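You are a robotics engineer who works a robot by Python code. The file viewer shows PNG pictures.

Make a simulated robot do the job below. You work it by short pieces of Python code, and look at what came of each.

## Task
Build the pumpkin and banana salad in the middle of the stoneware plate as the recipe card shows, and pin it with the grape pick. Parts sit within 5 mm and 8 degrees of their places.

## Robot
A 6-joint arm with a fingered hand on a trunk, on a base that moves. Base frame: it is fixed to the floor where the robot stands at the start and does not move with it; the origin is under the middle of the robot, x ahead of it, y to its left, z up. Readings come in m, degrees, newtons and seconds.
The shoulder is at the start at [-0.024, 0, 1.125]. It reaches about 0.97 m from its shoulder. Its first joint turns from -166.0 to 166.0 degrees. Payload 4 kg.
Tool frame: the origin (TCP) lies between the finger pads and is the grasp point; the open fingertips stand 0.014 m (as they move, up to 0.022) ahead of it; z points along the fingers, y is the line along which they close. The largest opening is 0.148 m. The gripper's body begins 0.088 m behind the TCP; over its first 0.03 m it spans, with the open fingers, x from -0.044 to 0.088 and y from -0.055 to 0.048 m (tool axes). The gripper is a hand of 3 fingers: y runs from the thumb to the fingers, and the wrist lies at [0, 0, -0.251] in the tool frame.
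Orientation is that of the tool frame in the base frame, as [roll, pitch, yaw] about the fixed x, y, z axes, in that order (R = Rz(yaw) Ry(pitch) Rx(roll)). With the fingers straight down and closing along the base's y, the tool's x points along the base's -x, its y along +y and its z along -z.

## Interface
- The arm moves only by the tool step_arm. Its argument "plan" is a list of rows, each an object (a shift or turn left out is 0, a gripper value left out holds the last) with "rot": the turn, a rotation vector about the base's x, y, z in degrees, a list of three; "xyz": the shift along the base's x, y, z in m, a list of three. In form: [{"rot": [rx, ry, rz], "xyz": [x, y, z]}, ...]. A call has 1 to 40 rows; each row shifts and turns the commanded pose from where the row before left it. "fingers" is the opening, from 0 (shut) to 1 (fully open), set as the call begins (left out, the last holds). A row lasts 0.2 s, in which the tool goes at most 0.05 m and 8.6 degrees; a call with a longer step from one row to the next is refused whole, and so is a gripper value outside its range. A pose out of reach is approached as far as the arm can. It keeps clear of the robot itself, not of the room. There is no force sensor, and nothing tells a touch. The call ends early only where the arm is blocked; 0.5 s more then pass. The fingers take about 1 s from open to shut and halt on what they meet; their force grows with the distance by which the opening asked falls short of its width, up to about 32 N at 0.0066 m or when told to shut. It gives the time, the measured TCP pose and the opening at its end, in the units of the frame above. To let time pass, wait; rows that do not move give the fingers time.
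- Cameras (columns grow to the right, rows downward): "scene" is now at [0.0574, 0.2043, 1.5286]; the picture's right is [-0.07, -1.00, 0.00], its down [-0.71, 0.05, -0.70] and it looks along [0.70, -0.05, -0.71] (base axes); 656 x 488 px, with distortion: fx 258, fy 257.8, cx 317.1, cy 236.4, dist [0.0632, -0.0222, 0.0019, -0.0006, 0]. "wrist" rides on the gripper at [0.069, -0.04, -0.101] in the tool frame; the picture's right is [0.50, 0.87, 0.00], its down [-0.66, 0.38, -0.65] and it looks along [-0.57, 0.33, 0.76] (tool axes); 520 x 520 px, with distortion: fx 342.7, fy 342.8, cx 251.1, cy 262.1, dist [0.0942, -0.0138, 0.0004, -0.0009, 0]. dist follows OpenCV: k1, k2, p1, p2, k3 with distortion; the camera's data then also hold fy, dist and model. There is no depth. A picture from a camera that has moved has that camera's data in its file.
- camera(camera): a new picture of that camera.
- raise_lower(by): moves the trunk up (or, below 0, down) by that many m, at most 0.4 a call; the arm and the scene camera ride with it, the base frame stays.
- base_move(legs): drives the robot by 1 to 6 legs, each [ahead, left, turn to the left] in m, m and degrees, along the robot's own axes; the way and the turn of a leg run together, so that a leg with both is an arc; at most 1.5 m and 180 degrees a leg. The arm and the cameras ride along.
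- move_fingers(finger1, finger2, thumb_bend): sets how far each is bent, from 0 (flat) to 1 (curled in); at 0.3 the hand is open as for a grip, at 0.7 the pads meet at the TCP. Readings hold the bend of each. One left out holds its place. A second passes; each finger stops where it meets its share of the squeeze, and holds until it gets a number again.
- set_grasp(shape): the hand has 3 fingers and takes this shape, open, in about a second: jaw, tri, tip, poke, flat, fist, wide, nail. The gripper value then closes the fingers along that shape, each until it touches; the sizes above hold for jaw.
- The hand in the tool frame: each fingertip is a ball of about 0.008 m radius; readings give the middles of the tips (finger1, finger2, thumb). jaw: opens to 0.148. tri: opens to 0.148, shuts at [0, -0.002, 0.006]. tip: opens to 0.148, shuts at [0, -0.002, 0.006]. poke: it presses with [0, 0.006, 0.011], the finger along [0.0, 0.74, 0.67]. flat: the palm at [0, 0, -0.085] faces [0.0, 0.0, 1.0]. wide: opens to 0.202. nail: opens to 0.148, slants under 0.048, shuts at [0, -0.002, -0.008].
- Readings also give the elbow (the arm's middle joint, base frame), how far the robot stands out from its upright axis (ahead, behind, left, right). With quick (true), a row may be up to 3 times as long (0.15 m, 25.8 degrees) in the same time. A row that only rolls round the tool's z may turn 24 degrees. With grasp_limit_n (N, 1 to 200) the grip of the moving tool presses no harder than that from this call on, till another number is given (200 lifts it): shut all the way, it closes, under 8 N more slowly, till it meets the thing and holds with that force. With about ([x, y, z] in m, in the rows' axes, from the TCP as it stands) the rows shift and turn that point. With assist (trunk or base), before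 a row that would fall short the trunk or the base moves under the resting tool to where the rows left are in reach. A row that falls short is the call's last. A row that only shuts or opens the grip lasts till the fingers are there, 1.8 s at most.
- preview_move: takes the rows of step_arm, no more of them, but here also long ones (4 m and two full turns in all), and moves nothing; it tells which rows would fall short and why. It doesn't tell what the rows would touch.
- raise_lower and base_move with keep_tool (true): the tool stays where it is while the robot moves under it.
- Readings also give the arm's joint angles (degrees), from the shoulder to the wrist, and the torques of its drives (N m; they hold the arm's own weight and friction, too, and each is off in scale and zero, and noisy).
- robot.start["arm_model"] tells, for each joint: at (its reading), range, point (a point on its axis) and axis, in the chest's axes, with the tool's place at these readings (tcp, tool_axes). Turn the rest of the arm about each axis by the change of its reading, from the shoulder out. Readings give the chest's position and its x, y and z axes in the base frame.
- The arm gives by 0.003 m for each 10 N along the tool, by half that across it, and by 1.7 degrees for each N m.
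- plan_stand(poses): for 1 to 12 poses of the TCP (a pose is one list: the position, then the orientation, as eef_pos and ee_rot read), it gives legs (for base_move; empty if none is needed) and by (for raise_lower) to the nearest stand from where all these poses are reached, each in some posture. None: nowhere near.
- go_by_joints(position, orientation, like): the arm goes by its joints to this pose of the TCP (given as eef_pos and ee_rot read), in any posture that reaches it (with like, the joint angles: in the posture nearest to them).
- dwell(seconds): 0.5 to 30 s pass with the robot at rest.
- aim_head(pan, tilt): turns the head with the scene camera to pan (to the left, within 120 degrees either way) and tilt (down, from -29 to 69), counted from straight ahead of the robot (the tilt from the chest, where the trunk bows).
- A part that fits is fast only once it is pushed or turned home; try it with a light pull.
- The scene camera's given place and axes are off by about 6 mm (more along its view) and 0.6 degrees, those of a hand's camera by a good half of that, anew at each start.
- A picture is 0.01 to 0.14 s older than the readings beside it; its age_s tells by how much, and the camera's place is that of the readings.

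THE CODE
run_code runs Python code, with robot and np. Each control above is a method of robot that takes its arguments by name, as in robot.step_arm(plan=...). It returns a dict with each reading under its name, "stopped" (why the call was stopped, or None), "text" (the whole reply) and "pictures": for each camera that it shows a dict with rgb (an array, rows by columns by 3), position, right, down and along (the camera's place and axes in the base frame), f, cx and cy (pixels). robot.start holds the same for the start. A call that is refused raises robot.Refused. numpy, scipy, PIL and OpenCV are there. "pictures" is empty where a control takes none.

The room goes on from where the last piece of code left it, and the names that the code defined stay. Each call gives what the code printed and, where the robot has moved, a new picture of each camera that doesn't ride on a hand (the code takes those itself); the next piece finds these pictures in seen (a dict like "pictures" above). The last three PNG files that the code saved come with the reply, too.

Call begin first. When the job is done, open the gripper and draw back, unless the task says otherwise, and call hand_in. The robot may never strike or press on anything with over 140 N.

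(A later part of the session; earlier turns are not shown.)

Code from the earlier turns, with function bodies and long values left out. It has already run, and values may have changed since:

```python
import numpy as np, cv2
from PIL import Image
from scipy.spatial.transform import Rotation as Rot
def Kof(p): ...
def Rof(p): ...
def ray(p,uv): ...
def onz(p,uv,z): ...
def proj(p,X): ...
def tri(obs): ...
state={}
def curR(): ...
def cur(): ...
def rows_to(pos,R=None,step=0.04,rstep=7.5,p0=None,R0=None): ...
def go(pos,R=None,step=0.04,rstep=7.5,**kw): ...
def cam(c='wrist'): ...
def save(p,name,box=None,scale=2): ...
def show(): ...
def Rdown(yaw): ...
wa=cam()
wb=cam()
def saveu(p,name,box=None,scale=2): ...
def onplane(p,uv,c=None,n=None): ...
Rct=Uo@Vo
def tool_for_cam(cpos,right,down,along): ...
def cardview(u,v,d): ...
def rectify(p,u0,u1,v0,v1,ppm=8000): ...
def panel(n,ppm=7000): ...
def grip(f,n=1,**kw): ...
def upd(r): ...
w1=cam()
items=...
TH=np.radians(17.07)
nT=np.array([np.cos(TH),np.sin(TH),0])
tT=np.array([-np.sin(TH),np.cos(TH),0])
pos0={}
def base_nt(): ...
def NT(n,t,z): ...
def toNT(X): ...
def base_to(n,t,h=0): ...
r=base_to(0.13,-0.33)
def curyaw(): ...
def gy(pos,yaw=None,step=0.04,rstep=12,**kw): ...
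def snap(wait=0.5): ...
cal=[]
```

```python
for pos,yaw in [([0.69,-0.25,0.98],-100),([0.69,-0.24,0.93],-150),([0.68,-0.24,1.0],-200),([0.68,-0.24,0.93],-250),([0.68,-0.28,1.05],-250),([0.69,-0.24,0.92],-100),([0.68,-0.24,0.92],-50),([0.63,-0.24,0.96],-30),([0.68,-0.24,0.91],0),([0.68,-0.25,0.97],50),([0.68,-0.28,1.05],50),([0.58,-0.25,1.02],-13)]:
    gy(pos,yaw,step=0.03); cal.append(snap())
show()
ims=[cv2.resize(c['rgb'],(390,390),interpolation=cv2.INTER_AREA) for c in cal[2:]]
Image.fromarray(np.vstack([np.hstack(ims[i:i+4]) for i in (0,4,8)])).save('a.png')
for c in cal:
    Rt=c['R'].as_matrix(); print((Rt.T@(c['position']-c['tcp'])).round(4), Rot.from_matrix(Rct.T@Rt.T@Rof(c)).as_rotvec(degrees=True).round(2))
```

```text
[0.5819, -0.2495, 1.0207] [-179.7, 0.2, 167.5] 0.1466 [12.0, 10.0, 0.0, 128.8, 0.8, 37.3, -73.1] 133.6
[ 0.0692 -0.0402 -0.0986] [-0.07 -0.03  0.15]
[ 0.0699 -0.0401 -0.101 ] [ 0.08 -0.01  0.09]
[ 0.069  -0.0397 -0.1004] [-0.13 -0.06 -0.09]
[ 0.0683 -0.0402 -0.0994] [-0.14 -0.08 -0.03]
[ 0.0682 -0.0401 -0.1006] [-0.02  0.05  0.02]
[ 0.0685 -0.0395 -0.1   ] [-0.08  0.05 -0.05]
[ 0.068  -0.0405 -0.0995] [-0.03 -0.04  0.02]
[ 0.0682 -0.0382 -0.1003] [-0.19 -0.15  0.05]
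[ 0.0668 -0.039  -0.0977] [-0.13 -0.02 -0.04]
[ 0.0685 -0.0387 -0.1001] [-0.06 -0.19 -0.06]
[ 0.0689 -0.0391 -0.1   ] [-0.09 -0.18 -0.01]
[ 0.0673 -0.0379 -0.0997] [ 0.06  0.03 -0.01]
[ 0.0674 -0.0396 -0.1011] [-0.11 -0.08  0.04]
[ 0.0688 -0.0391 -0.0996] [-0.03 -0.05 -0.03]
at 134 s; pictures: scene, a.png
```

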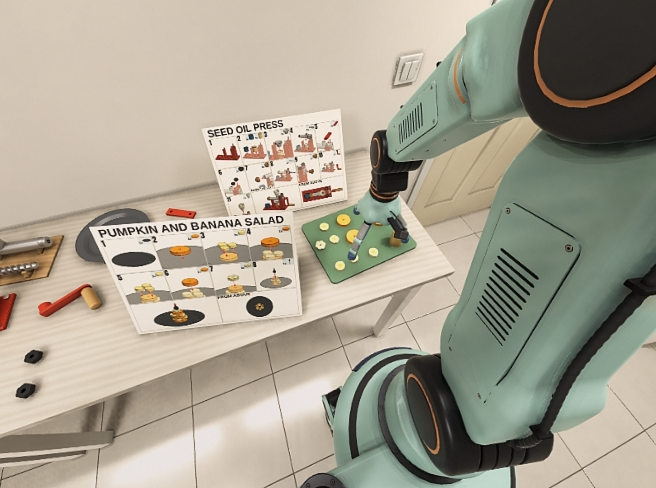

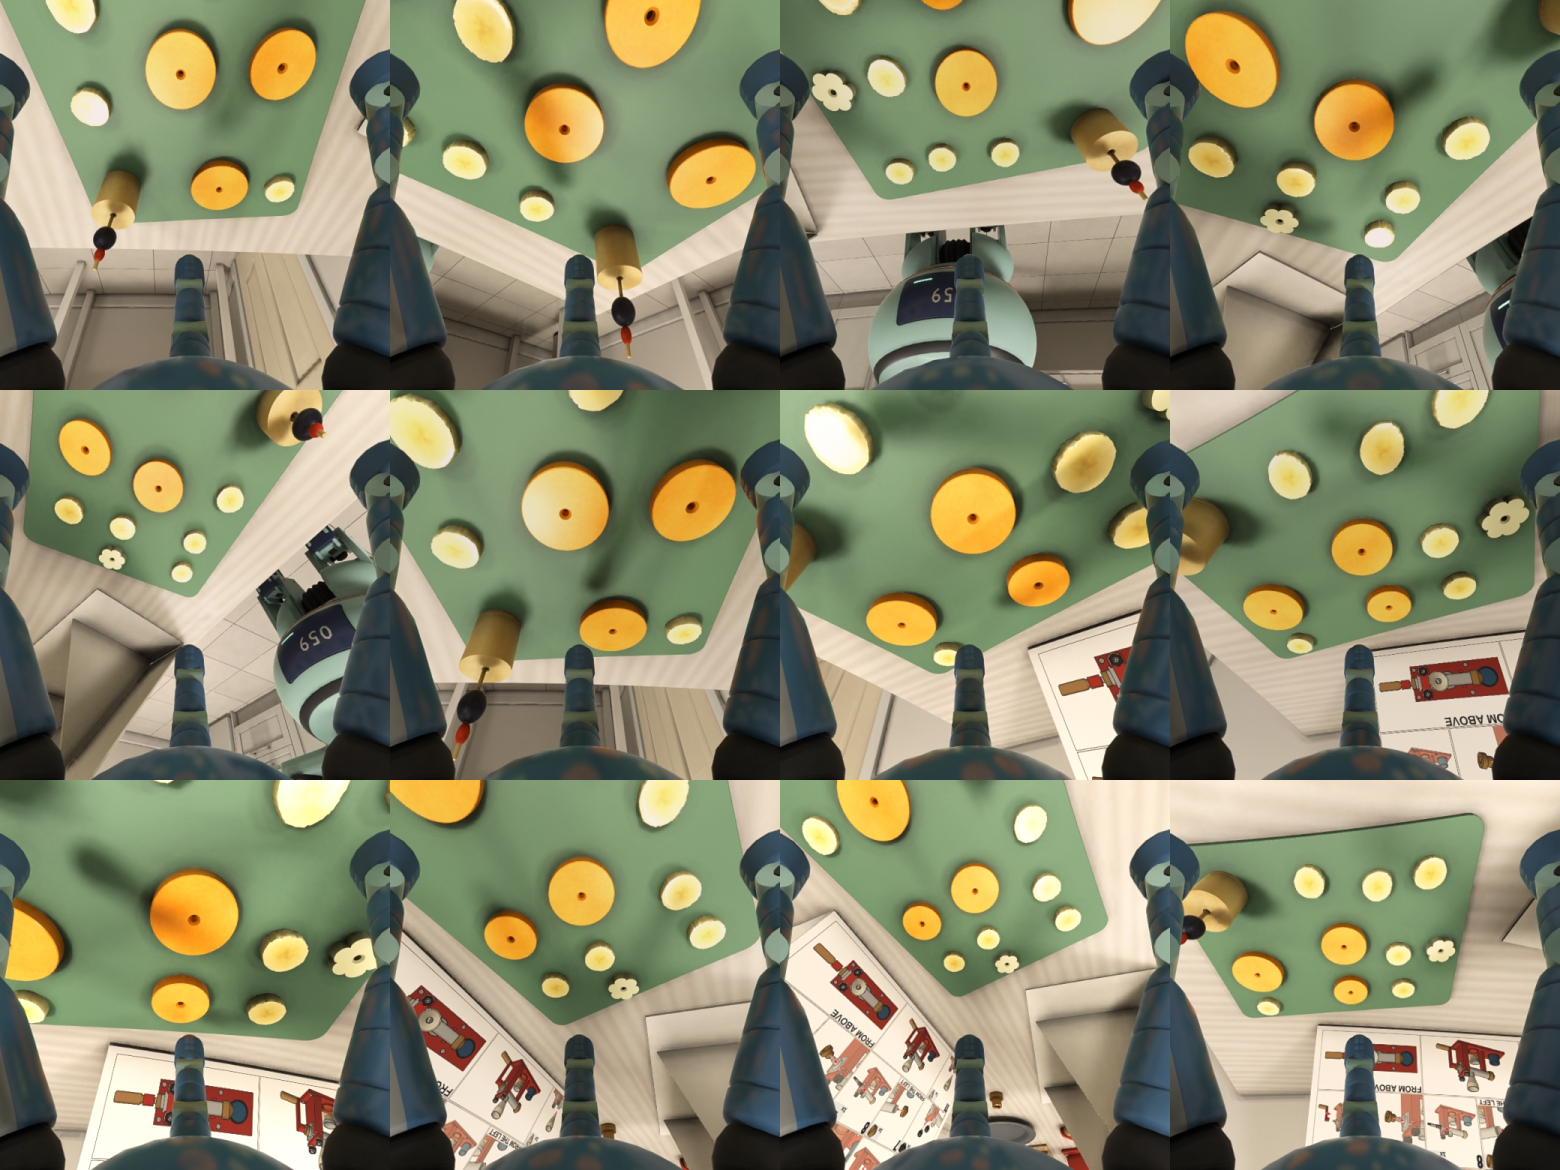

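```python
from scipy.ndimage import map_coordinates, gaussian_filter1d
from scipy.optimize import least_squares
def sample(p,X,img=None):
    sh=X.shape[:-1]; uv=proj(p,X.reshape(-1,3))
    img=p['rgb'].astype(np.float32) if img is None else img
    ok=(uv[:,0]>1)&(uv[:,0]<img.shape[1]-2)&(uv[:,1]>1)&(uv[:,1]<img.shape[0]-2)
    if img.ndim==2: out=map_coordinates(img,[uv[:,1],uv[:,0]],order=1,mode='nearest').reshape(sh)
    else: out=np.stack([map_coordinates(img[...,i],[uv[:,1],uv[:,0]],order=1,mode='nearest') for i in range(3)],-1).reshape(sh+(3,))
    return out,ok.reshape(sh)
def topview(p,c,z,half=0.05,ppm=8000):
    n=int(2*half*ppm); g=(np.arange(n)+.5)/ppm-half
    # picture up = +n (into table), picture left = +t
    X=np.array([c[0],c[1],z])[None,None]-g[:,None,None]*nT-g[None,:,None]*tT
    uv=proj(p,X.reshape(-1,3)).reshape(n,n,2).astype(np.float32)
    return cv2.remap(p['rgb'],uv[...,0],uv[...,1],cv2.INTER_CUBIC)
def fit_top(p,c,z,r,win=(0.005,0.002,0.0012),fixr=False,angs=None):
    c=np.array(c[:2],float); img=p['rgb'].astype(np.float32); img=img[...,0]*0.6+img[...,1]*0.4
    A=np.linspace(0,2*np.pi,90,endpoint=False) if angs is None else np.array(angs)
    for w in win:
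        rs=r+np.arange(-w-0.001,w+0.001,0.0001)
        X=np.stack([c[0]+np.cos(A)[:,None]*rs,c[1]+np.sin(A)[:,None]*rs,np.full((len(A),len(rs)),z)],-1)
        v,ok=sample(p,X,img); g=-gaussian_filter1d(v,3,axis=1,order=1)[:,10:-10]
        i=g.argmax(1); st=g.max(1); good=ok.all(1)&(st>1.0)
        if good.sum()<20: return None
        E=X[np.arange(len(A)),i+10][good]
        f=lambda q:(np.hypot(E[:,0]-q[0],E[:,1]-q[1])-(r if fixr else q[2]))*1000
        s=least_squares(f,[c[0],c[1],r],loss='cauchy',f_scale=0.3,x_scale=0.001)
        c=s.x[:2]; r=r if fixr else s.x[2]
    res=f(s.x); return dict(c=np.array([c[0],c[1],z]),r=r,inl=(np.abs(res)<0.4).sum()/len(A),E=E,res=res)
rad={k:0.015 for k in pos0 if k[0]=='b'}; rad.update(pm=0.0275,ps=0.024,pl=0.031)
obs=[]
for i,c in enumerate(cal):
    line=''
    for k in rad:
        X=pos0[k].copy();X[2]=0.864
        Y=(X-c['position'])@Rof(c)
        if Y[2]<0.05: continue
        uv=proj(c,X)[0]
        if not(20<uv[0]<500 and 20<uv[1]<345): continue
        f=fit_top(c,X,0.864,rad[k],win=(0.007,0.004,0.002,0.0012))
        if f and f['inl']>0.65:
            obs.append((i,k,proj(c,f['c'])[0],f)); line+=f" {k}:{((f['c']-X)[:2]*1000).round(1)} r{f['r']*1000:.1f} {f['inl']:.2f}"
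    print(i,line)
```

```text
0  b4:[0.4 0.3] r14.9 0.86 b5:[-0.6 -0.5] r14.9 0.77 b6:[-1.8 -0.2] r14.8 0.66 pm:[-0.5  0.8] r26.8 0.99 ps:[ 1.4 -0.2] r23.2 0.98 pl:[ 0.2 -0.1] r30.4 0.99
1  b3:[0.6 5.9] r15.0 0.79 b6:[0.2 6.5] r14.8 0.71 pm:[1.3 6.9] r26.9 0.87 ps:[3.7 6.4] r23.4 0.81 pl:[2.  6.1] r30.4 0.97
2  b3:[0.1 3.6] r14.9 0.76 b6:[0.8 4.2] r14.8 0.70 pm:[1.1 4.9] r27.0 1.00 ps:[3.9 4.6] r23.5 1.00 pl:[2.4 3.5] r30.5 1.00
3  b2:[3.8 3. ] r15.0 0.78 b3:[2.3 2.8] r14.9 0.77 pm:[2.6 3.8] r27.0 1.00 pl:[4.2 2.7] r30.5 1.00
4  b1:[3.7 3. ] r15.0 0.73 b2:[7.1 2. ] r14.9 0.73 b3:[5.3 1.8] r14.8 0.81 b4:[6.8 3.5] r14.9 0.76 pm:[5.4 2.8] r27.0 1.00
5  b1:[1.5 0.3] r15.0 0.76 b2:[ 4.8 -0.7] r14.9 0.82 b3:[ 3.  -1.3] r14.9 0.79 b4:[4.8 1.4] r14.9 0.71 b5:[4.7 2. ] r14.9 0.82 pm:[3.4 0.6] r27.2 0.99 ps:[6.8 0.9] r23.8 1.00
6  b1:[4.9 0.4] r14.9 0.77 b2:[ 8.  -0.4] r14.8 0.79 b3:[ 5.8 -0.2] r14.8 0.74 b4:[7.4 0.9] r14.9 0.68 b5:[6.8 0.8] r14.9 0.74 pm:[5.9 1.1] r26.8 1.00 ps:[8.4 0.7] r23.4 1.00
7  b3:[1.3 1.3] r15.1 0.86 b6:[3.6 1.7] r14.8 0.80 pm:[2.9 2.9] r27.3 1.00 ps:[6.4 2.8] r23.7 1.00 pl:[4.7 0.7] r30.8 0.99
8  b3:[0.9 1.1] r15.0 0.84 b4:[2.8 2.8] r15.0 0.77 pm:[2.  2.3] r27.1 1.00 ps:[4.5 2. ] r23.5 0.99 pl:[3.4 0.7] r30.7 0.98
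9  b2:[1.9 2.2] r15.0 0.80 b3:[0.1 1.5] r15.1 0.83 b4:[1.6 3.2] r15.1 0.76 b5:[1.  2.9] r14.8 0.69 b6:[0.8 1.5] r14.9 0.72 pm:[1.2 2.9] r27.1 0.97 ps:[3.6 2.5] r23.4 0.94 pl:[3. 1.] r30.7 0.96
10  b4:[2.3 2.2] r15.0 0.79 b5:[2.2 2. ] r14.9 0.71 pm:[1.7 1.6] r27.4 1.00 ps:[5.2 1.4] r23.8 1.00
11  b1:[-0.6  0.3] r14.9 0.78 b2:[ 2.6 -0.2] r14.7 0.78 b4:[2.2 0.7] r14.9 0.68 b5:[1.6 0.4] r14.8 0.81 pm:[1.1 1.2] r26.9 1.00 ps:[3.8 0.9] r23.4 0.99
12  b1:[ 0.6 -0.3] r15.0 0.78 b2:[ 3.8 -1. ] r14.8 0.77 b3:[ 1.5 -1. ] r14.9 0.73 b4:[3.5 0.1] r14.9 0.79 b5:[ 3.1 -0.3] r14.9 0.69 b6:[ 2.7 -0.8] r15.0 0.82 pm:[2.2 0.3] r26.9 1.00 ps:[ 4.9 -0. ] r23.4 0.99
13  b1:[-1.1  1.1] r14.8 0.77 b2:[2.2 0.3] r14.8 0.71 b3:[0.2 0.3] r15.0 0.79 b4:[1.2 0.9] r15.0 0.73 b5:[0.3 0.1] r15.0 0.69 b6:[0.  0.4] r14.9 0.74 pm:[0.9 1.3] r26.8 0.99 ps:[2.8 0.6] r23.3 0.98 pl:[2.2 0.3] r30.5 0.87
at 134 s; pictures: none, as the robot has not moved
```

```python
keys=list(rad)
def corr(p,q):
    R=Rof(p); U,_,V=np.linalg.svd(R); R=U@V
    R2=R@Rot.from_rotvec(q[3:6]).as_matrix()
    d=dict(p); d['position']=np.array(p['position'])+R@q[:3]; d['right'],d['down'],d['along']=R2.T; return d
# mean nominal mount
pct=np.mean([c['R'].as_matrix().T@(c['position']-c['tcp']) for c in cal],0)
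Rct=Rot.from_matrix([c['R'].as_matrix().T@Rof(c) for c in cal]).mean().as_matrix(); print(pct,Rct)
def fromtcp(p):
    d=dict(p); Rt=p['R'].as_matrix(); d['position']=p['tcp']+Rt@pct; d['right'],d['down'],d['along']=(Rt@Rct).T; return d
def avgp(p):
    a=fromtcp(p); d=dict(p); d['position']=(a['position']+p['position'])/2
    d['right'],d['down'],d['along']=Rot.from_matrix([Rof(a),Rof(p)]).mean().as_matrix().T; return d
for name,fn in (('cam',lambda p:p),('tcp',fromtcp),('avg',avgp)):
    cs=[fn(c) for c in cal]
    def f(x):
        cc=[corr(c,x[:6]) for c in cs]; Pn=x[6:].reshape(-1,3)
        return np.concatenate([proj(cc[i],Pn[keys.index(k)])[0]-uv for i,k,uv,_ in obs])
    s=least_squares(f,np.r_[np.zeros(6),np.array([pos0[k] for k in keys]).ravel()],x_scale=0.001)
    print(name,np.sqrt(np.mean(s.fun**2)),s.x[:3]*1000,np.degrees(s.x[3:6])); print(s.x[6:].reshape(-1,3).round(4))
```

```text
[ 0.06835828 -0.03940788 -0.09986168] [[ 5.00376212e-01 -6.55212394e-01 -5.65968520e-01]
 [ 8.65808088e-01  3.78695629e-01  3.27056533e-01]
 [ 3.83111022e-05 -6.53671431e-01  7.56778474e-01]]
cam 0.7606088982934543 [ -0.86643451  28.69388834 -30.8339054 ] [-0.660004    0.06849335  0.42793617]
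[[ 0.5752 -0.1795  0.9114]
 [ 0.601  -0.2237  0.911 ]
 [ 0.6187 -0.2886  0.911 ]
 [ 0.673  -0.1707  0.9111]
 [ 0.725  -0.1405  0.9111]
 [ 0.816  -0.3124  0.9126]
 [ 0.6797 -0.2371  0.9116]
 [ 0.7499 -0.2085  0.9118]
 [ 0.7539 -0.3302  0.9123]]
tcp 0.565134024417356 [-0.78567284  5.95117017 -2.24213479] [-0.20388174  0.08234136  0.32034796]
[[ 0.5752 -0.1802  0.8733]
 [ 0.6009 -0.2244  0.873 ]
 [ 0.6182 -0.2893  0.8729]
 [ 0.6729 -0.1702  0.873 ]
 [ 0.7248 -0.1408  0.8735]
 [ 0.8166 -0.313   0.8731]
 [ 0.6796 -0.2374  0.874 ]
 [ 0.7497 -0.2086  0.8741]
 [ 0.7543 -0.3307  0.874 ]]
avg 0.43618300435664975 [-0.90493185  9.57702236 -7.5455209 ] [-0.43628215  0.10808397  0.33479423]
[[ 0.5752 -0.1799  0.8806]
 [ 0.601  -0.2241  0.8802]
 [ 0.6185 -0.289   0.8802]
 [ 0.6729 -0.1705  0.8803]
 [ 0.7248 -0.1407  0.8805]
 [ 0.8163 -0.3126  0.8811]
 [ 0.6796 -0.2373  0.8811]
 [ 0.7497 -0.2086  0.8812]
 [ 0.7541 -0.3303  0.8814]]
at 134 s; pictures: none, as the robot has not moved
```

```python
def Rtilt(yaw,axis,ang): return Rot.from_rotvec(np.array(axis,float)/np.linalg.norm(axis)*ang,degrees=True)*Rdown(yaw)
n0=len(cal)
views=[([0.68,-0.25,0.99],Rtilt(-30,[0,1,0],20)),([0.68,-0.25,0.95],Rtilt(-30,[0,1,0],20)),([0.66,-0.25,0.95],Rtilt(-30,[0,1,0],-20)),([0.68,-0.25,0.95],Rtilt(-30,[0,1,0],-35)),([0.68,-0.24,0.95],Rtilt(-30,[1,0,0],18)),([0.68,-0.24,0.95],Rtilt(-110,[1,0,0],15)),([0.68,-0.25,0.96],Rtilt(-190,[0,1,0],-25)),([0.68,-0.25,0.99],Rtilt(-200,[0,1,0],-35))]
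for pos,R in views:
    pv=robot.preview_move(plan=rows_to(pos,R))['text']
    if 'every row' not in pv: print(pv); continue
    go(pos,R,step=0.03); cal.append(snap())
go([0.68,-0.25,1.0],Rdown(-120)); state['yaw']=-120; gy([0.68,-0.25,1.0],-30); show()
for i in range(n0,len(cal)):
    c=cal[i]; line=''
    for k in rad:
        X=pos0[k].copy();X[2]=0.864
        Y=(X-c['position'])@Rof(c)
        if Y[2]<0.05: continue
        uv=proj(c,X)[0]
        if not(20<uv[0]<500 and 20<uv[1]<345): continue
        f=fit_top(c,X,0.864,rad[k],win=(0.007,0.004,0.002,0.0012))
        if f and f['inl']>0.65:
            obs.append((i,k,proj(c,f['c'])[0],f)); line+=f" {k}:{((f['c']-X)[:2]*1000).round(1)}"
    print(i,line)
pct=np.mean([c['R'].as_matrix().T@(c['position']-c['tcp']) for c in cal],0)
Rct=Rot.from_matrix([c['R'].as_matrix().T@Rof(c) for c in cal]).mean().as_matrix()
cs=[avgp(c) for c in cal]
def f(x):
    m=len(cs); d=x[6:6+6*m].reshape(m,6)
    cc=[corr(c,x[:6]+d[i]) for i,c in enumerate(cs)]; Pn=x[6+6*m:].reshape(-1,3)
    return np.concatenate([(proj(cc[i],Pn[keys.index(k)])[0]-uv)/0.25 for i,k,uv,_ in obs]+[(d[:,:3]/0.0004).ravel(),(d[:,3:]/np.radians(0.06)).ravel(),x[:3]/0.003])
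s=least_squares(f,np.r_[np.zeros(6+6*len(cs)),np.array([pos0[k] for k in keys]).ravel()],x_scale=0.001)
Q=s.x[:6]; print(np.sqrt(np.mean(s.fun**2)),Q[:3]*1000,np.degrees(Q[3:6])); PP=s.x[6+6*len(cs):].reshape(-1,3); print(PP.round(4))
C=np.linalg.inv(s.jac.T@s.jac); print(np.sqrt(np.diag(C))[:6]*1000, np.sqrt(np.diag(C))[-3:]*1000)
print(s.x[6:6+6*len(cs)].reshape(-1,6).std(0)*1000)
```

```text
would fall short: row 1, 2, 3 (row 1: the arm can't take that pose from this posture; short by 0.005 m and 4.0 degrees; another posture of the arm reaches the last pose; with assist the robot looks for a place from which the rows are in reach)
fingertips at the last pose, as now bent (base frame): [[0.65, -0.178, 0.922], [0.751, -0.249, 0.993], [0.65, -0.32, 0.922]]
would fall short: row 11 (row 11: the arm can't take that pose from this posture; short by 0.001 m and 6.0 degrees; another posture of the arm reaches the last pose; with assist the robot looks for a place from which the rows are in reach)
fingertips at the last pose, as now bent (base frame): [[0.737, -0.302, 0.982], [0.611, -0.277, 0.923], [0.693, -0.168, 0.961]]
would fall short: row 13 (row 13: joint 4 at its end (1 is at the shoulder); short by 0.002 m and 6.0 degrees; another posture of the arm reaches the last pose; with assist the robot looks for a place from which the rows are in reach)
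fingertips at the last pose, as now bent (base frame): [[0.725, -0.311, 1.015], [0.616, -0.263, 0.939], [0.705, -0.171, 1.001]]
[0.6818, -0.2506, 1.0007] [-179.8, -0.1, 150.1] 0.1466 [13.4, 23.8, 0.0, 110.5, 1.2, 42.1, -57.3] 147.8
14  b2:[-0.8  1.1] b3:[-2.8  0.6] b4:[-0.8  2.3] b5:[-1.2  2. ] pm:[-1.8  1.9] ps:[0.8 1.5] pl:[-0.2  0.3]
15  b2:[0.2 1. ] b3:[-1.8  0. ] b4:[0.7 2.7] b5:[0.7 2.9] pm:[-0.2  1.8] ps:[3.  1.7] pl:[ 2.1 -0.8]
16  b4:[2.7 1.7] b5:[1.8 0.9] pm:[2.2 1.6] ps:[4.3 0.9] pl:[ 3.3 -0.1]
17  b4:[0.8 4.1] b5:[0.2 3.9] b6:[-0.2  2.1] pm:[-0.1  3.7] ps:[2.6 3.3] pl:[1.6 1.9]
18  b2:[3.6 4. ] b3:[2.1 3.4] b6:[3.5 4. ] pm:[3.1 4.9] ps:[6.3 4.7] pl:[4.7 3.4]
0.38572514245320433 [-0.93679496  2.83919574  1.00991911] [-0.33930434  0.14265814  0.3051781 ]
[[ 0.5752 -0.1801  0.8693]
 [ 0.6013 -0.2245  0.8694]
 [ 0.6186 -0.2891  0.8693]
 [ 0.6728 -0.1706  0.8693]
 [ 0.7246 -0.1409  0.8695]
 [ 0.8165 -0.3128  0.8697]
 [ 0.6796 -0.2374  0.8701]
 [ 0.7496 -0.2087  0.8703]
 [ 0.7543 -0.3305  0.8702]]
[0.28416942 0.45966125 0.59245884 0.89658394 1.77324775 2.11246033] [0.30735632 0.32092385 0.68654046]
[0.28888007 0.20028027 0.2755917  0.30439815 0.41306686 0.31498899]
at 148 s; pictures: scene
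```

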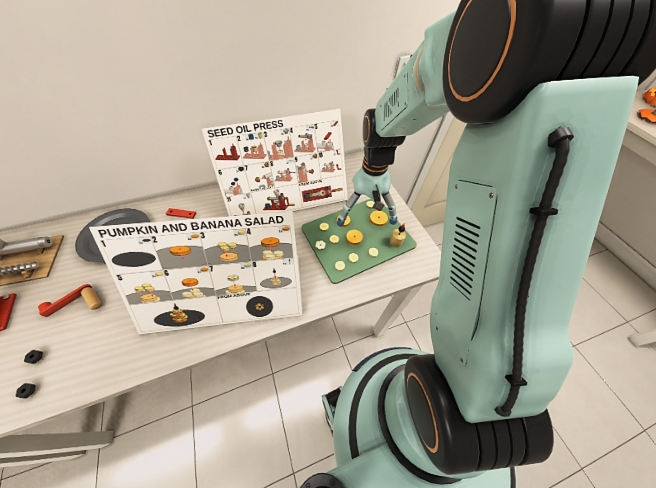

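```python
def fix(p): return corr(avgp(p),Q)
snap_raw=snap
def snap(wait=0.5): return fix(snap_raw(wait))
calc=[corr(c,s.x[:6]+s.x[6:6+6*len(cs)].reshape(-1,6)[i]) for i,c in enumerate(cs)]
PT={k:PP[i] for i,k in enumerate(keys)}
for k in keys:
    rr=[fit_top(calc[i],PT[k],PT[k][2],rad[k],win=(0.003,0.0012)) for i,kk,_,_ in obs if kk==k]
    rad[k]=np.median([r['r'] for r in rr if r]); print(k,round(rad[k],5))
def circ(c,r,z,n=72):
    A=np.linspace(0,2*np.pi,n,endpoint=False); return np.stack([c[0]+r*np.cos(A),c[1]+r*np.sin(A),np.full(n,z)],1)
def zoom(p,X,half=60,sc=6,pts=[]):
    uv=proj(p,X)[0]; M=np.array([[sc,0,half*sc-uv[0]*sc],[0,sc,half*sc-uv[1]*sc]])
    im=cv2.warpAffine(p['rgb'],M,(int(2*half*sc),int(2*half*sc)),flags=cv2.INTER_CUBIC)
    for P_,col in pts:
        for q in proj(p,P_):
            cv2.circle(im,tuple(int(round(v)) for v in (M@np.r_[q,1])),1,col,-1)
    return im
Rr,Bb,Gg=(255,0,0),(0,0,255),(0,160,0)
a=zoom(calc[10],PT['pm'],70,5,[(circ(PT['pm'],rad['pm'],PT['pm'][2]),Bb),(circ(PT['pm'],rad['pm'],0.860),Rr),(circ(PT['pm'],0.003,PT['pm'][2],12),Bb)])
b=zoom(calc[10],PT['b4'],44,8,[(circ(PT['b4'],rad['b4'],PT['b4'][2],36),Bb),(circ(PT['b4'],rad['b4'],0.860,36),Rr)])[:700,:700]
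c=zoom(calc[7],[0.657,-0.385,0.93],100,3.5)
d=zoom(calc[9],pos0['fl'],44,8)[:700,:700]
Image.fromarray(np.vstack([np.hstack([a,b]),np.hstack([c,d])])).save('a.png')
save(calc[3],'b.png',(230,280,380,500),5)
```

```text
b1 0.01477
b2 0.01466
b3 0.01467
b4 0.01474
b5 0.01465
b6 0.01464
pm 0.02647
ps 0.023
pl 0.03
at 148 s; pictures: a.png, b.png
```

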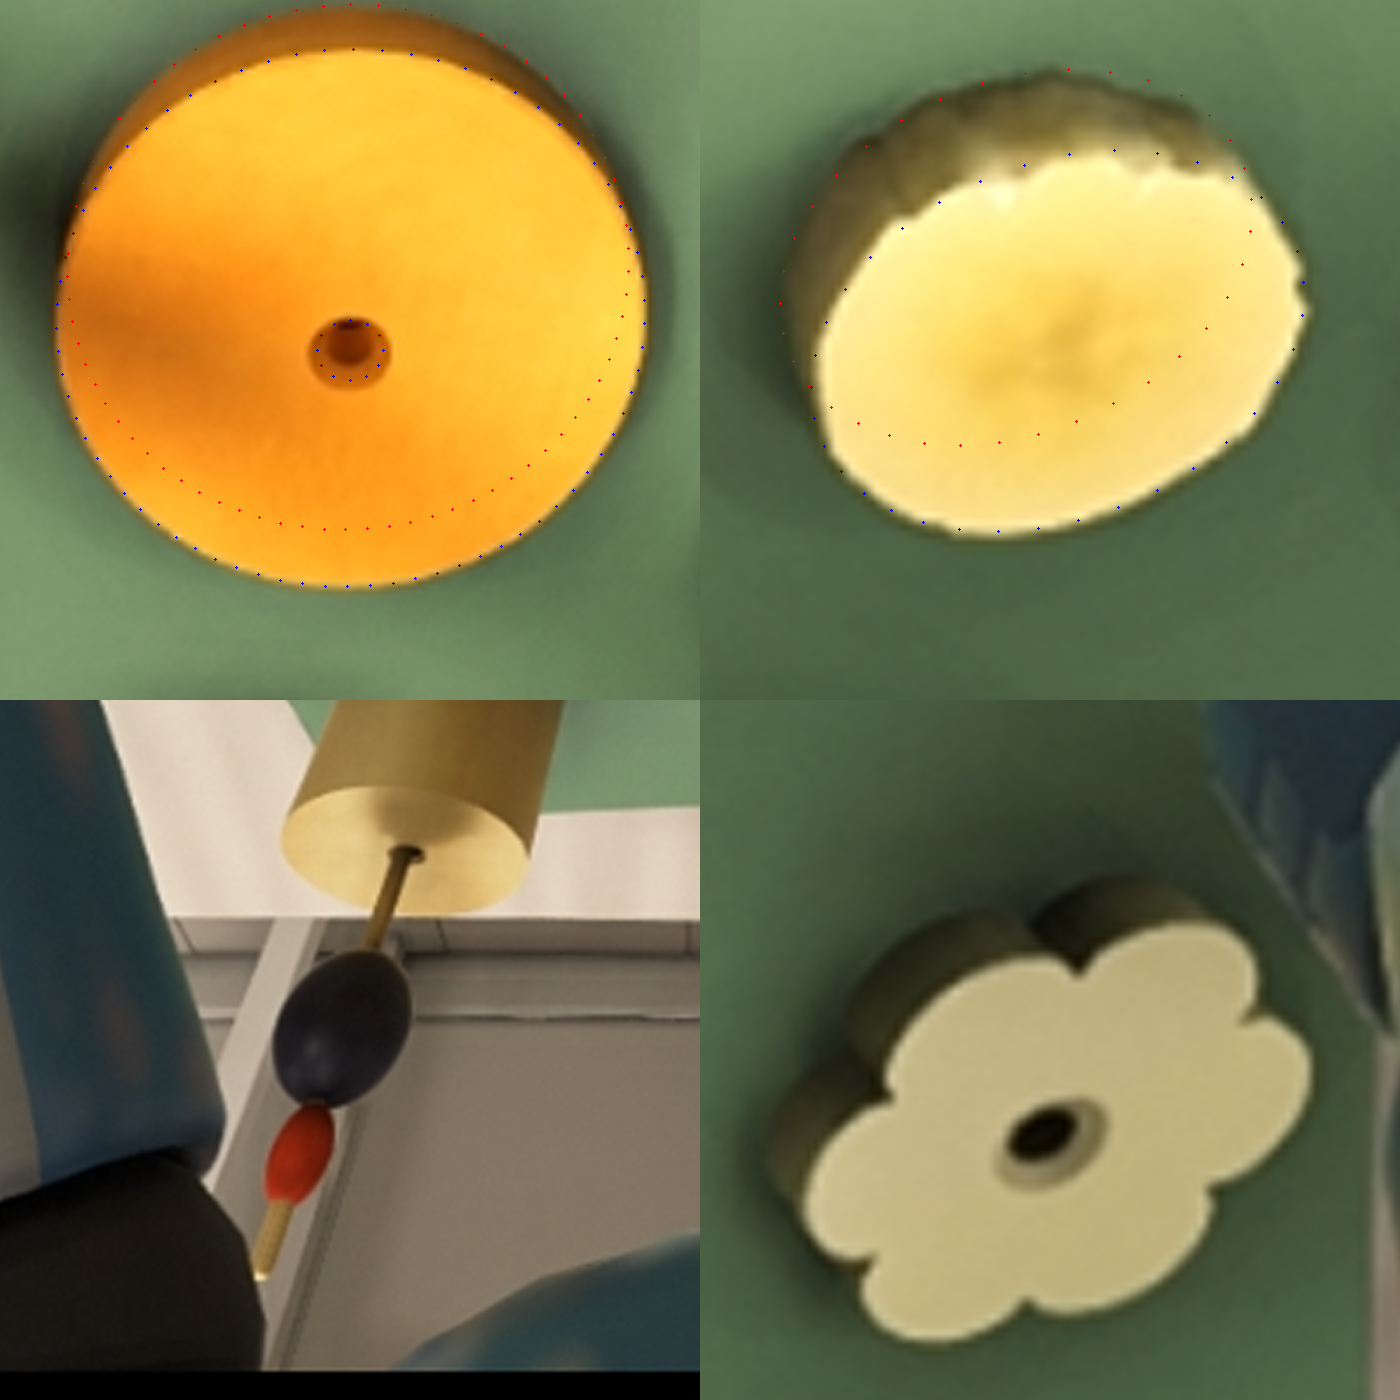

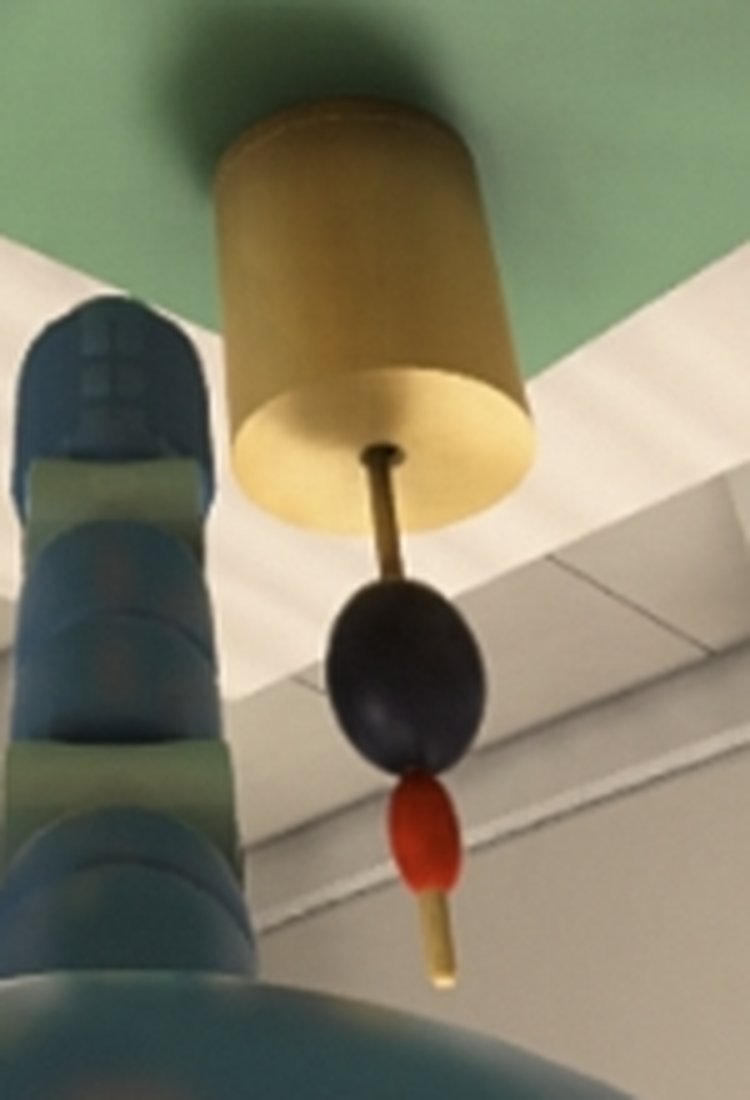

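```python
def tipinfo():
    T=np.array(state['fingertips']); return f"gap {state['finger_gap']:.4f} r {np.round(np.hypot(T[:,0],T[:,1])*1000,1)} z {np.round(T[:,2]*1000,1)} bend {state['bend']}"
for g in [0.070,0.060,0.050,0.040,0.030,0.034,0.038,0.030,0.020,0.014,0.02]:
    t0=state['clock']; grip(g/0.148); a=tipinfo(); t1=state['clock']; upd(robot.dwell(seconds=1.0)); print(g,round(t1-t0,1),a,'|',tipinfo())
grip(0.036/0.148); p=snap(1.0)
s4=cam('scene')
im=p['rgb'].copy()
T=p['tcp']+p['R'].apply(p['tips'])
z=zoom(p,p['tcp'],170,3.5,[(T,Rr)])
Image.fromarray(z).save('a.png')
```

```text
0.07 2.3 gap 0.0691 r [42.5 42.7 43.1] z [6.2 7.2 6. ] bend [0.51, 0.52, 0.51] | gap 0.0693 r [42.5 42.7 43.1] z [6.2 7.2 6. ] bend [0.51, 0.51, 0.51]
0.06 0.9 gap 0.0593 r [36.6 37.7 37.8] z [6.3 5.8 6.3] bend [0.54, 0.54, 0.54] | gap 0.0602 r [37.7 38.  37.8] z [6.3 6.  6.3] bend [0.54, 0.54, 0.54]
0.05 0.9 gap 0.0466 r [28.9 28.8 31.2] z [5.3 5.1 5.2] bend [0.59, 0.59, 0.57] | gap 0.0495 r [32.3 31.7 33.2] z [6.4 5.6 5.7] bend [0.57, 0.57, 0.57]
0.04 0.9 gap 0.0381 r [24.2 25.  26.2] z [4.5 5.1 4.3] bend [0.62, 0.62, 0.6] | gap 0.0408 r [27.7 27.2 28.4] z [6.2 6.5 5.7] bend [0.6, 0.59, 0.59]
0.03 0.8 gap 0.0281 r [14.8 16.6 19.5] z [2.9 3.2 4.8] bend [0.67, 0.67, 0.63] | gap 0.0300 r [22.6 23.1 22.4] z [6.2 6.7 5.9] bend [0.62, 0.62, 0.62]
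0.034 0.6 gap 0.0338 r [24.1 24.9 25.9] z [5.7 5.8 6. ] bend [0.61, 0.61, 0.61] | gap 0.0341 r [24.9 24.9 25.9] z [5.7 5.8 6. ] bend [0.61, 0.61, 0.61]
0.038 0.5 gap 0.0378 r [27.  26.7 27.3] z [5.9 5.7 6. ] bend [0.6, 0.6, 0.6] | gap 0.0379 r [27.  27.6 27.3] z [5.9 6.3 6. ] bend [0.6, 0.6, 0.6]
0.03 1.0 gap 0.0296 r [21.2 22.  22.7] z [4.6 5.3 5.5] bend [0.63, 0.63, 0.62] | gap 0.0301 r [22.  22.5 22.8] z [4.9 5.2 6. ] bend [0.62, 0.62, 0.62]
0.02 0.8 gap 0.0193 r [16.4 15.7 16.4] z [4.7 5.4 4.5] bend [0.66, 0.66, 0.65] | gap 0.0199 r [17.8 18.6 18.1] z [5.5 6.4 6.2] bend [0.65, 0.64, 0.64]
0.014 0.9 gap 0.0143 r [ 7.   7.3 10.3] z [2.6 1.  3.4] bend [0.72, 0.72, 0.66] | gap 0.0139 r [14.8 14.3 15.2] z [6.3 6.3 5.6] bend [0.66, 0.67, 0.66]
0.02 0.6 gap 0.0200 r [18.3 17.9 18.1] z [6.2 5.8 6.4] bend [0.65, 0.65, 0.65] | gap 0.0205 r [18.3 17.9 18.1] z [6.2 5.8 6.4] bend [0.65, 0.65, 0.65]
at 171 s; pictures: scene, a.png
```

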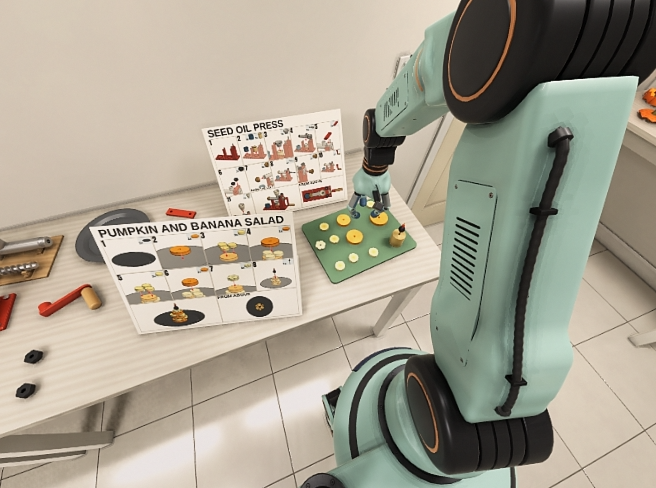

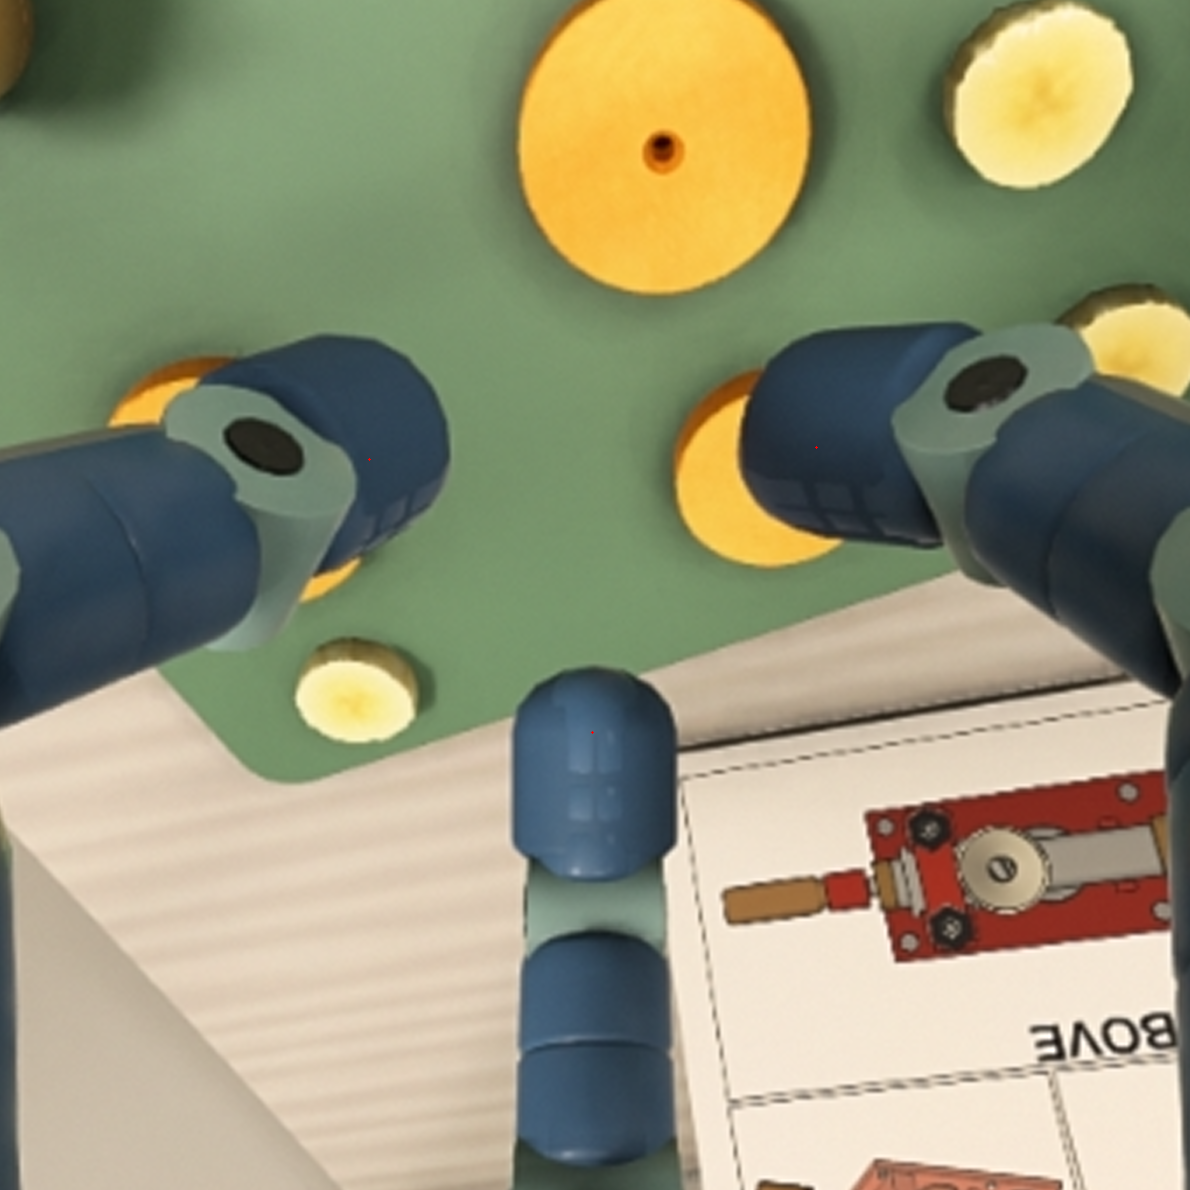

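```python
grip(1.0)
gy(NT(0.52,-0.42,1.10),-13); gy(NT(0.52,-0.40,1.22),-13); show()
r=base_to(0.13,0.36); 
upd(robot.aim_head(pan=-15,tilt=55)); show()
print(toNT(cur()))
```

```text
[0.6145, -0.2305, 1.2198] [-179.9, -0.3, 167.0] 0.1473 [10.2, -0.2, 0.0, 104.3, 0.7, 72.4, -70.5] 174.6
base [0.129 0.362 0.03 ]
[0.4083, 0.4334, 1.2187] [-179.9, -0.4, 167.2] 0.1473 [10.3, -0.1, 0.0, 104.2, 0.8, 72.5, -70.5] 182.0
[0.51753326 0.29445505 1.2187    ]
at 182 s; pictures: scene
```

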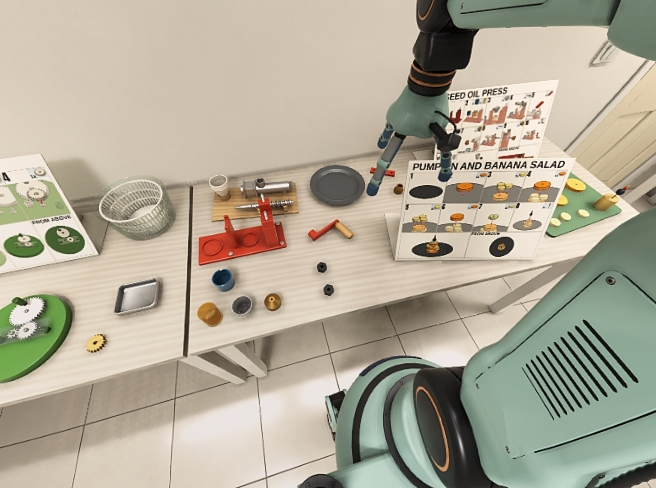

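```python
s5=cam('scene'); print('plate',toNT(onz(s5,(337,186),0.865)),'edge',toNT(onz(s5,(300,325),0.855)),'back',toNT(onz(s5,(337,160),0.855)))
r=base_to(0.20,0.35); print(r['text'])
for z in (1.1,0.95,0.875):
    print(robot.preview_move(plan=rows_to(NT(0.87,0.307,z),Rdown(-13)))['text'])
```

```text
plate [0.8414754  0.29614309 0.865     ] edge [0.37640751 0.54441521 0.855     ] back [0.99684444 0.24702386 0.855     ]
base [0.199 0.354 0.23 ]
clock: 183.6
eef_pos: [0.478, 0.4435, 1.2179]
ee_rot: [-179.9, -0.3, 167.2]
finger_gap: 0.1473
shape: tri
bend: [0.3, 0.3, 0.3]
fingertips: [[0.0708, 0.041, 0.0067], [-0.0713, 0.0414, 0.0062], [0.0, -0.0821, 0.0062]]
joint angles: [10.3, -0.1, 0.0, 104.2, 0.8, 72.5, -70.5]
joint torques: [-0.01, -10.24, -0.12, -7.79, 0.01, 0.0, 0.03]
elbow: [0.1405, 0.4041, 1.5378]
trunk travel left (down, up): [-0.316, 0.001]
robot x, y, heading: [0.0864, 0.3973, 17.3]
stands out: [0.48, 0.26, 0.349, 0.26]
chest position: [0.0504, 0.382, 1.1719]
chest axes: [[0.9533, 0.2942, -0.0681], [-0.2949, 0.9555, -0.0001], [0.0651, 0.0201, 0.9977]]
head pan, tilt: [-14.9, 55.1]
every row is in reach
fingertips at the last pose, as now bent (base frame): [[0.681, 0.605, 1.095], [0.82, 0.573, 1.095], [0.723, 0.469, 1.095]]
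every row is in reach
fingertips at the last pose, as now bent (base frame): [[0.682, 0.604, 0.945], [0.82, 0.572, 0.945], [0.724, 0.468, 0.945]]
every row is in reach
fingertips at the last pose, as now bent (base frame): [[0.682, 0.605, 0.87], [0.82, 0.573, 0.87], [0.723, 0.469, 0.87]]
at 184 s; pictures: scene
```

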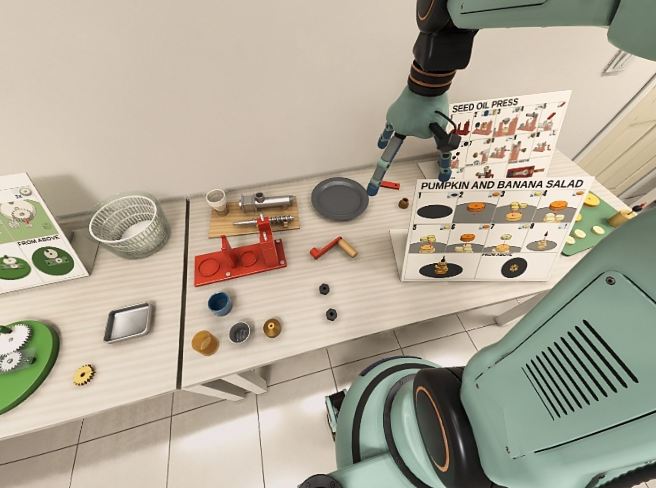

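```python
gy(NT(0.72,0.33,1.18),-13); gy(NT(0.80,0.30,1.02),-13); pp=[snap()]; show(); print(state['chest position'])
gy(NT(0.84,0.30,0.97),-13); pp.append(snap()); show(); print(state['chest position'])
gy(NT(0.84,0.30,1.0),-103); pp.append(snap()); show()
gy(NT(0.84,0.30,1.0),-193); pp.append(snap()); show()
Image.fromarray(np.vstack([np.hstack([pp[0]['rgb'],pp[1]['rgb']]),np.hstack([pp[2]['rgb'],pp[3]['rgb']])])).resize((1400,1400),Image.LANCZOS).save('a.png')
```

```text
[0.675, 0.5206, 1.02] [179.9, 0.3, 167.2] 0.1473 [4.9, 40.3, 0.0, 75.8, 0.3, 59.5, -65.1] 186.8
[0.0514, 0.3823, 1.1714]
[0.7159, 0.5338, 0.9686] [-179.8, -0.1, 166.6] 0.1473 [4.6, 51.3, 0.0, 63.1, 0.3, 61.7, -64.2] 188.1
[0.0513, 0.3823, 1.1714]
[0.7149, 0.5329, 1.0009] [179.6, 0.2, 76.9] 0.1473 [4.4, 48.7, 0.0, 62.8, -0.1, 64.3, 25.9] 191.3
[0.7144, 0.5338, 0.9997] [-179.6, 0.2, -12.9] 0.1473 [4.6, 49.0, 0.0, 62.4, 0.7, 64.6, 115.1] 194.6
at 195 s; pictures: scene, a.png
```

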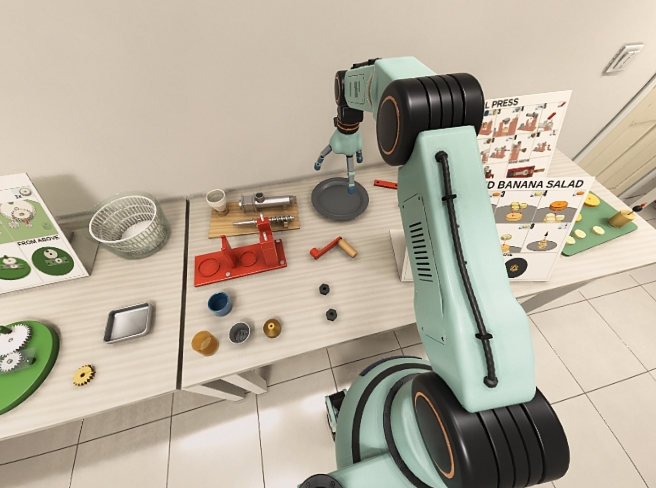

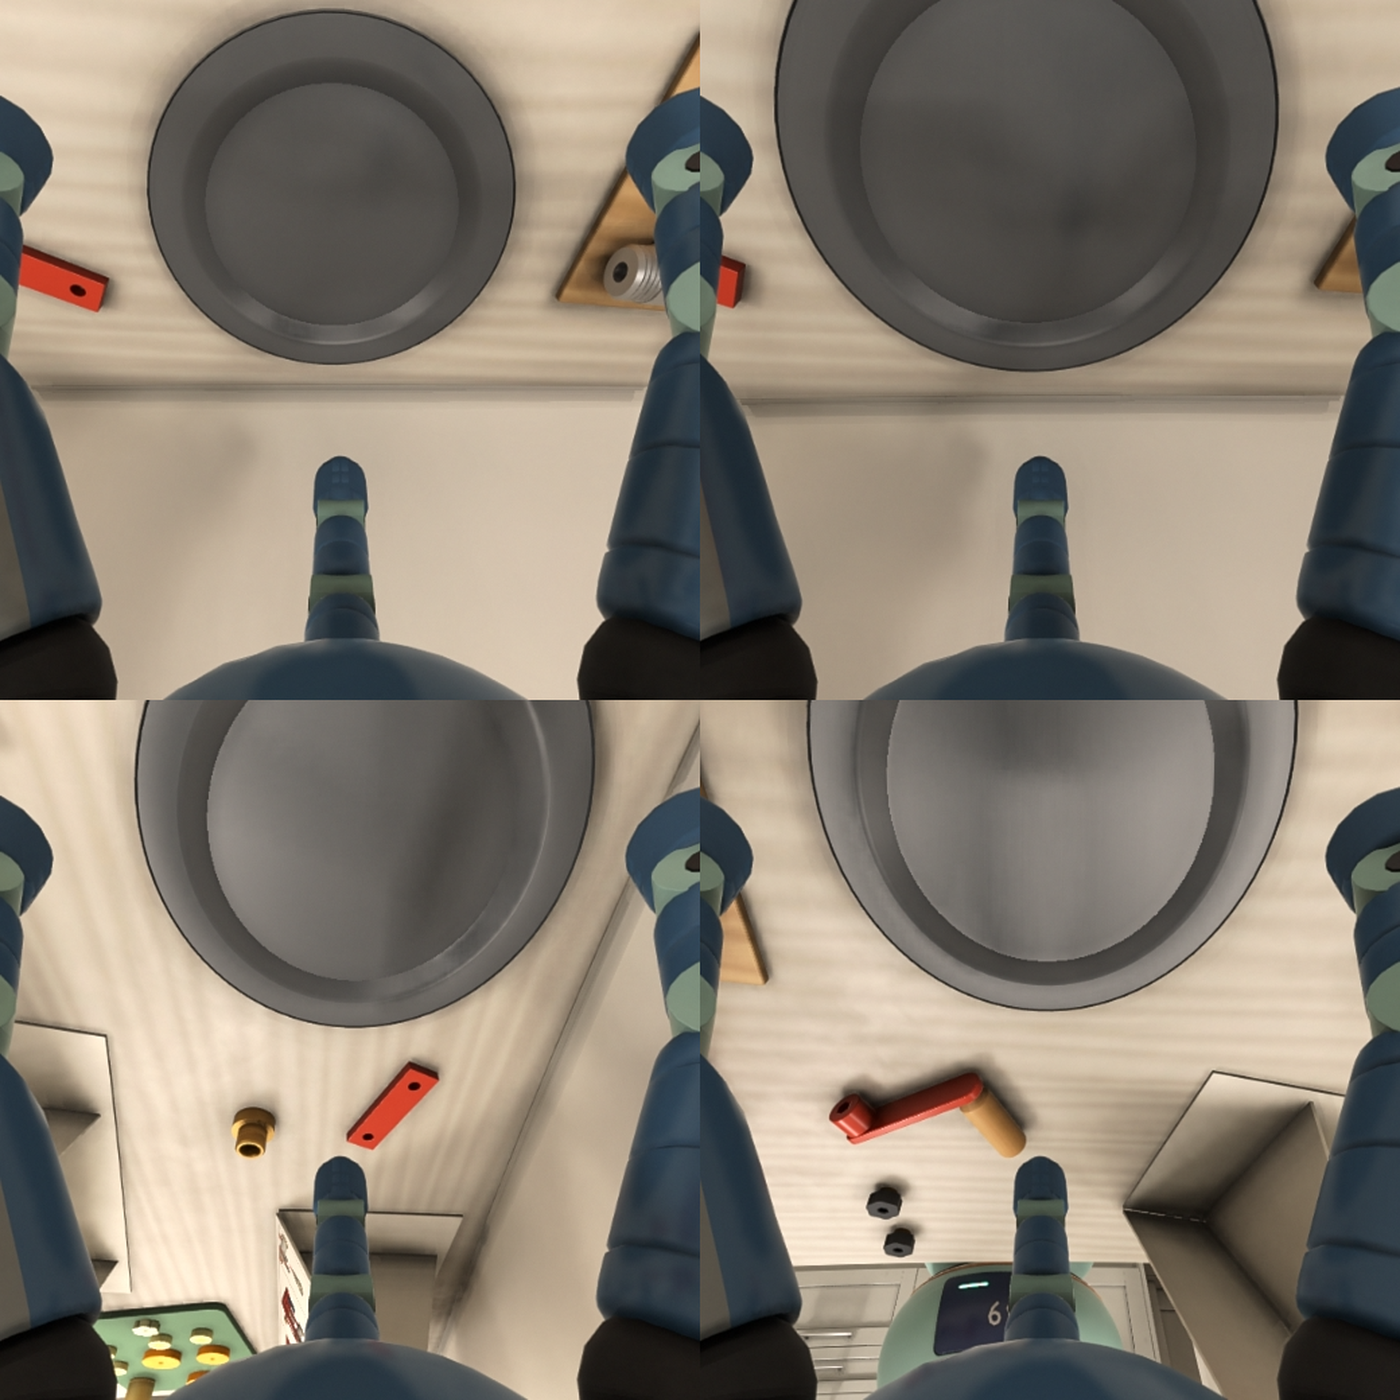

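```python
def edgepts(p,c,z,r,w,sign=1,thr=1.0,A=None,sig=3,chan=None):
    img=p['rgb'].astype(np.float32); img=img.mean(2) if chan is None else img@np.array(chan,np.float32)
    A=np.linspace(0,2*np.pi,120,endpoint=False) if A is None else A
    rs=r+np.arange(-w-0.001,w+0.001,0.0001)
    X=np.stack([c[0]+np.cos(A)[:,None]*rs,c[1]+np.sin(A)[:,None]*rs,np.full((len(A),len(rs)),z)],-1)
    v,ok=sample(p,X,img); g=gaussian_filter1d(v,sig,axis=1,order=1)[:,10:-10]
    g=np.abs(g) if sign==0 else sign*g
    i=g.argmax(1); st=g.max(1); good=ok.all(1)&(st>thr)
    return proj(p,X[np.arange(len(A)),i+10][good]) if good.any() else np.zeros((0,2))
def rays(p,uv):
    n=cv2.undistortPoints(np.array(uv,float)[:,None],Kof(p),np.array(p['dist']))[:,0]
    return np.c_[n,np.ones(len(n))]@Rof(p).T
def fit3d(ps,c,z,r,wins,sign,thr,fixz=False,fixr=False,**kw):
    x=np.array([c[0],c[1],z,r])
    for w in wins:
        D=[(p['position'],rays(p,uv)) for p in ps for uv in [edgepts(p,x[:2],x[2],x[3],w,sign,thr,**kw)] if len(uv)>5]
        def f(q):
            out=[]; zz=z if fixz else q[2]; rr=r if fixr else q[3]
            for o,d in D:
                Pq=o+d*((zz-o[2])/d[:,2])[:,None]; out.append((np.hypot(Pq[:,0]-q[0],Pq[:,1]-q[1])-rr)*1000)
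            return np.concatenate(out)
        s_=least_squares(f,x,loss='cauchy',f_scale=0.3,x_scale=0.001); x=s_.x
        if fixz: x[2]=z
        if fixr: x[3]=r
    return x,np.median(np.abs(s_.fun)),len(s_.fun)
c=NT(0.841,0.30,0)
rim=fit3d(pp,c,0.87,0.094,(0.012,0.005,0.002),1,2); print(rim,toNT(rim[0][:3]))
flo=fit3d(pp,rim[0],0.86,0.067,(0.005,0.003,0.0015),0,0.3); print(flo,toNT(flo[0][:3]))
ims=[]
for p in pp:
    im=cv2.resize(p['rgb'],None,fx=1.4,fy=1.4)
    for x in (rim[0],flo[0]):
        for q in proj(p,circ(x,x[3],x[2])): cv2.circle(im,(int(q[0]*1.4),int(q[1]*1.4)),1,(255,0,0),-1)
    ims.append(im[:450])
Image.fromarray(np.vstack([np.hstack(ims[:2]),np.hstack(ims[2:])])).save('a.png')
```

```text
(array([0.72715314, 0.53233907, 0.86730544, 0.10404772]), np.float64(0.20209289318909307), 360) [0.85138247 0.29543944 0.86730544]
(array([0.72716713, 0.53230062, 0.85640171, 0.07530145]), np.float64(0.23844732037750505), 367) [0.85138456 0.29539858 0.85640171]
at 195 s; pictures: a.png
```

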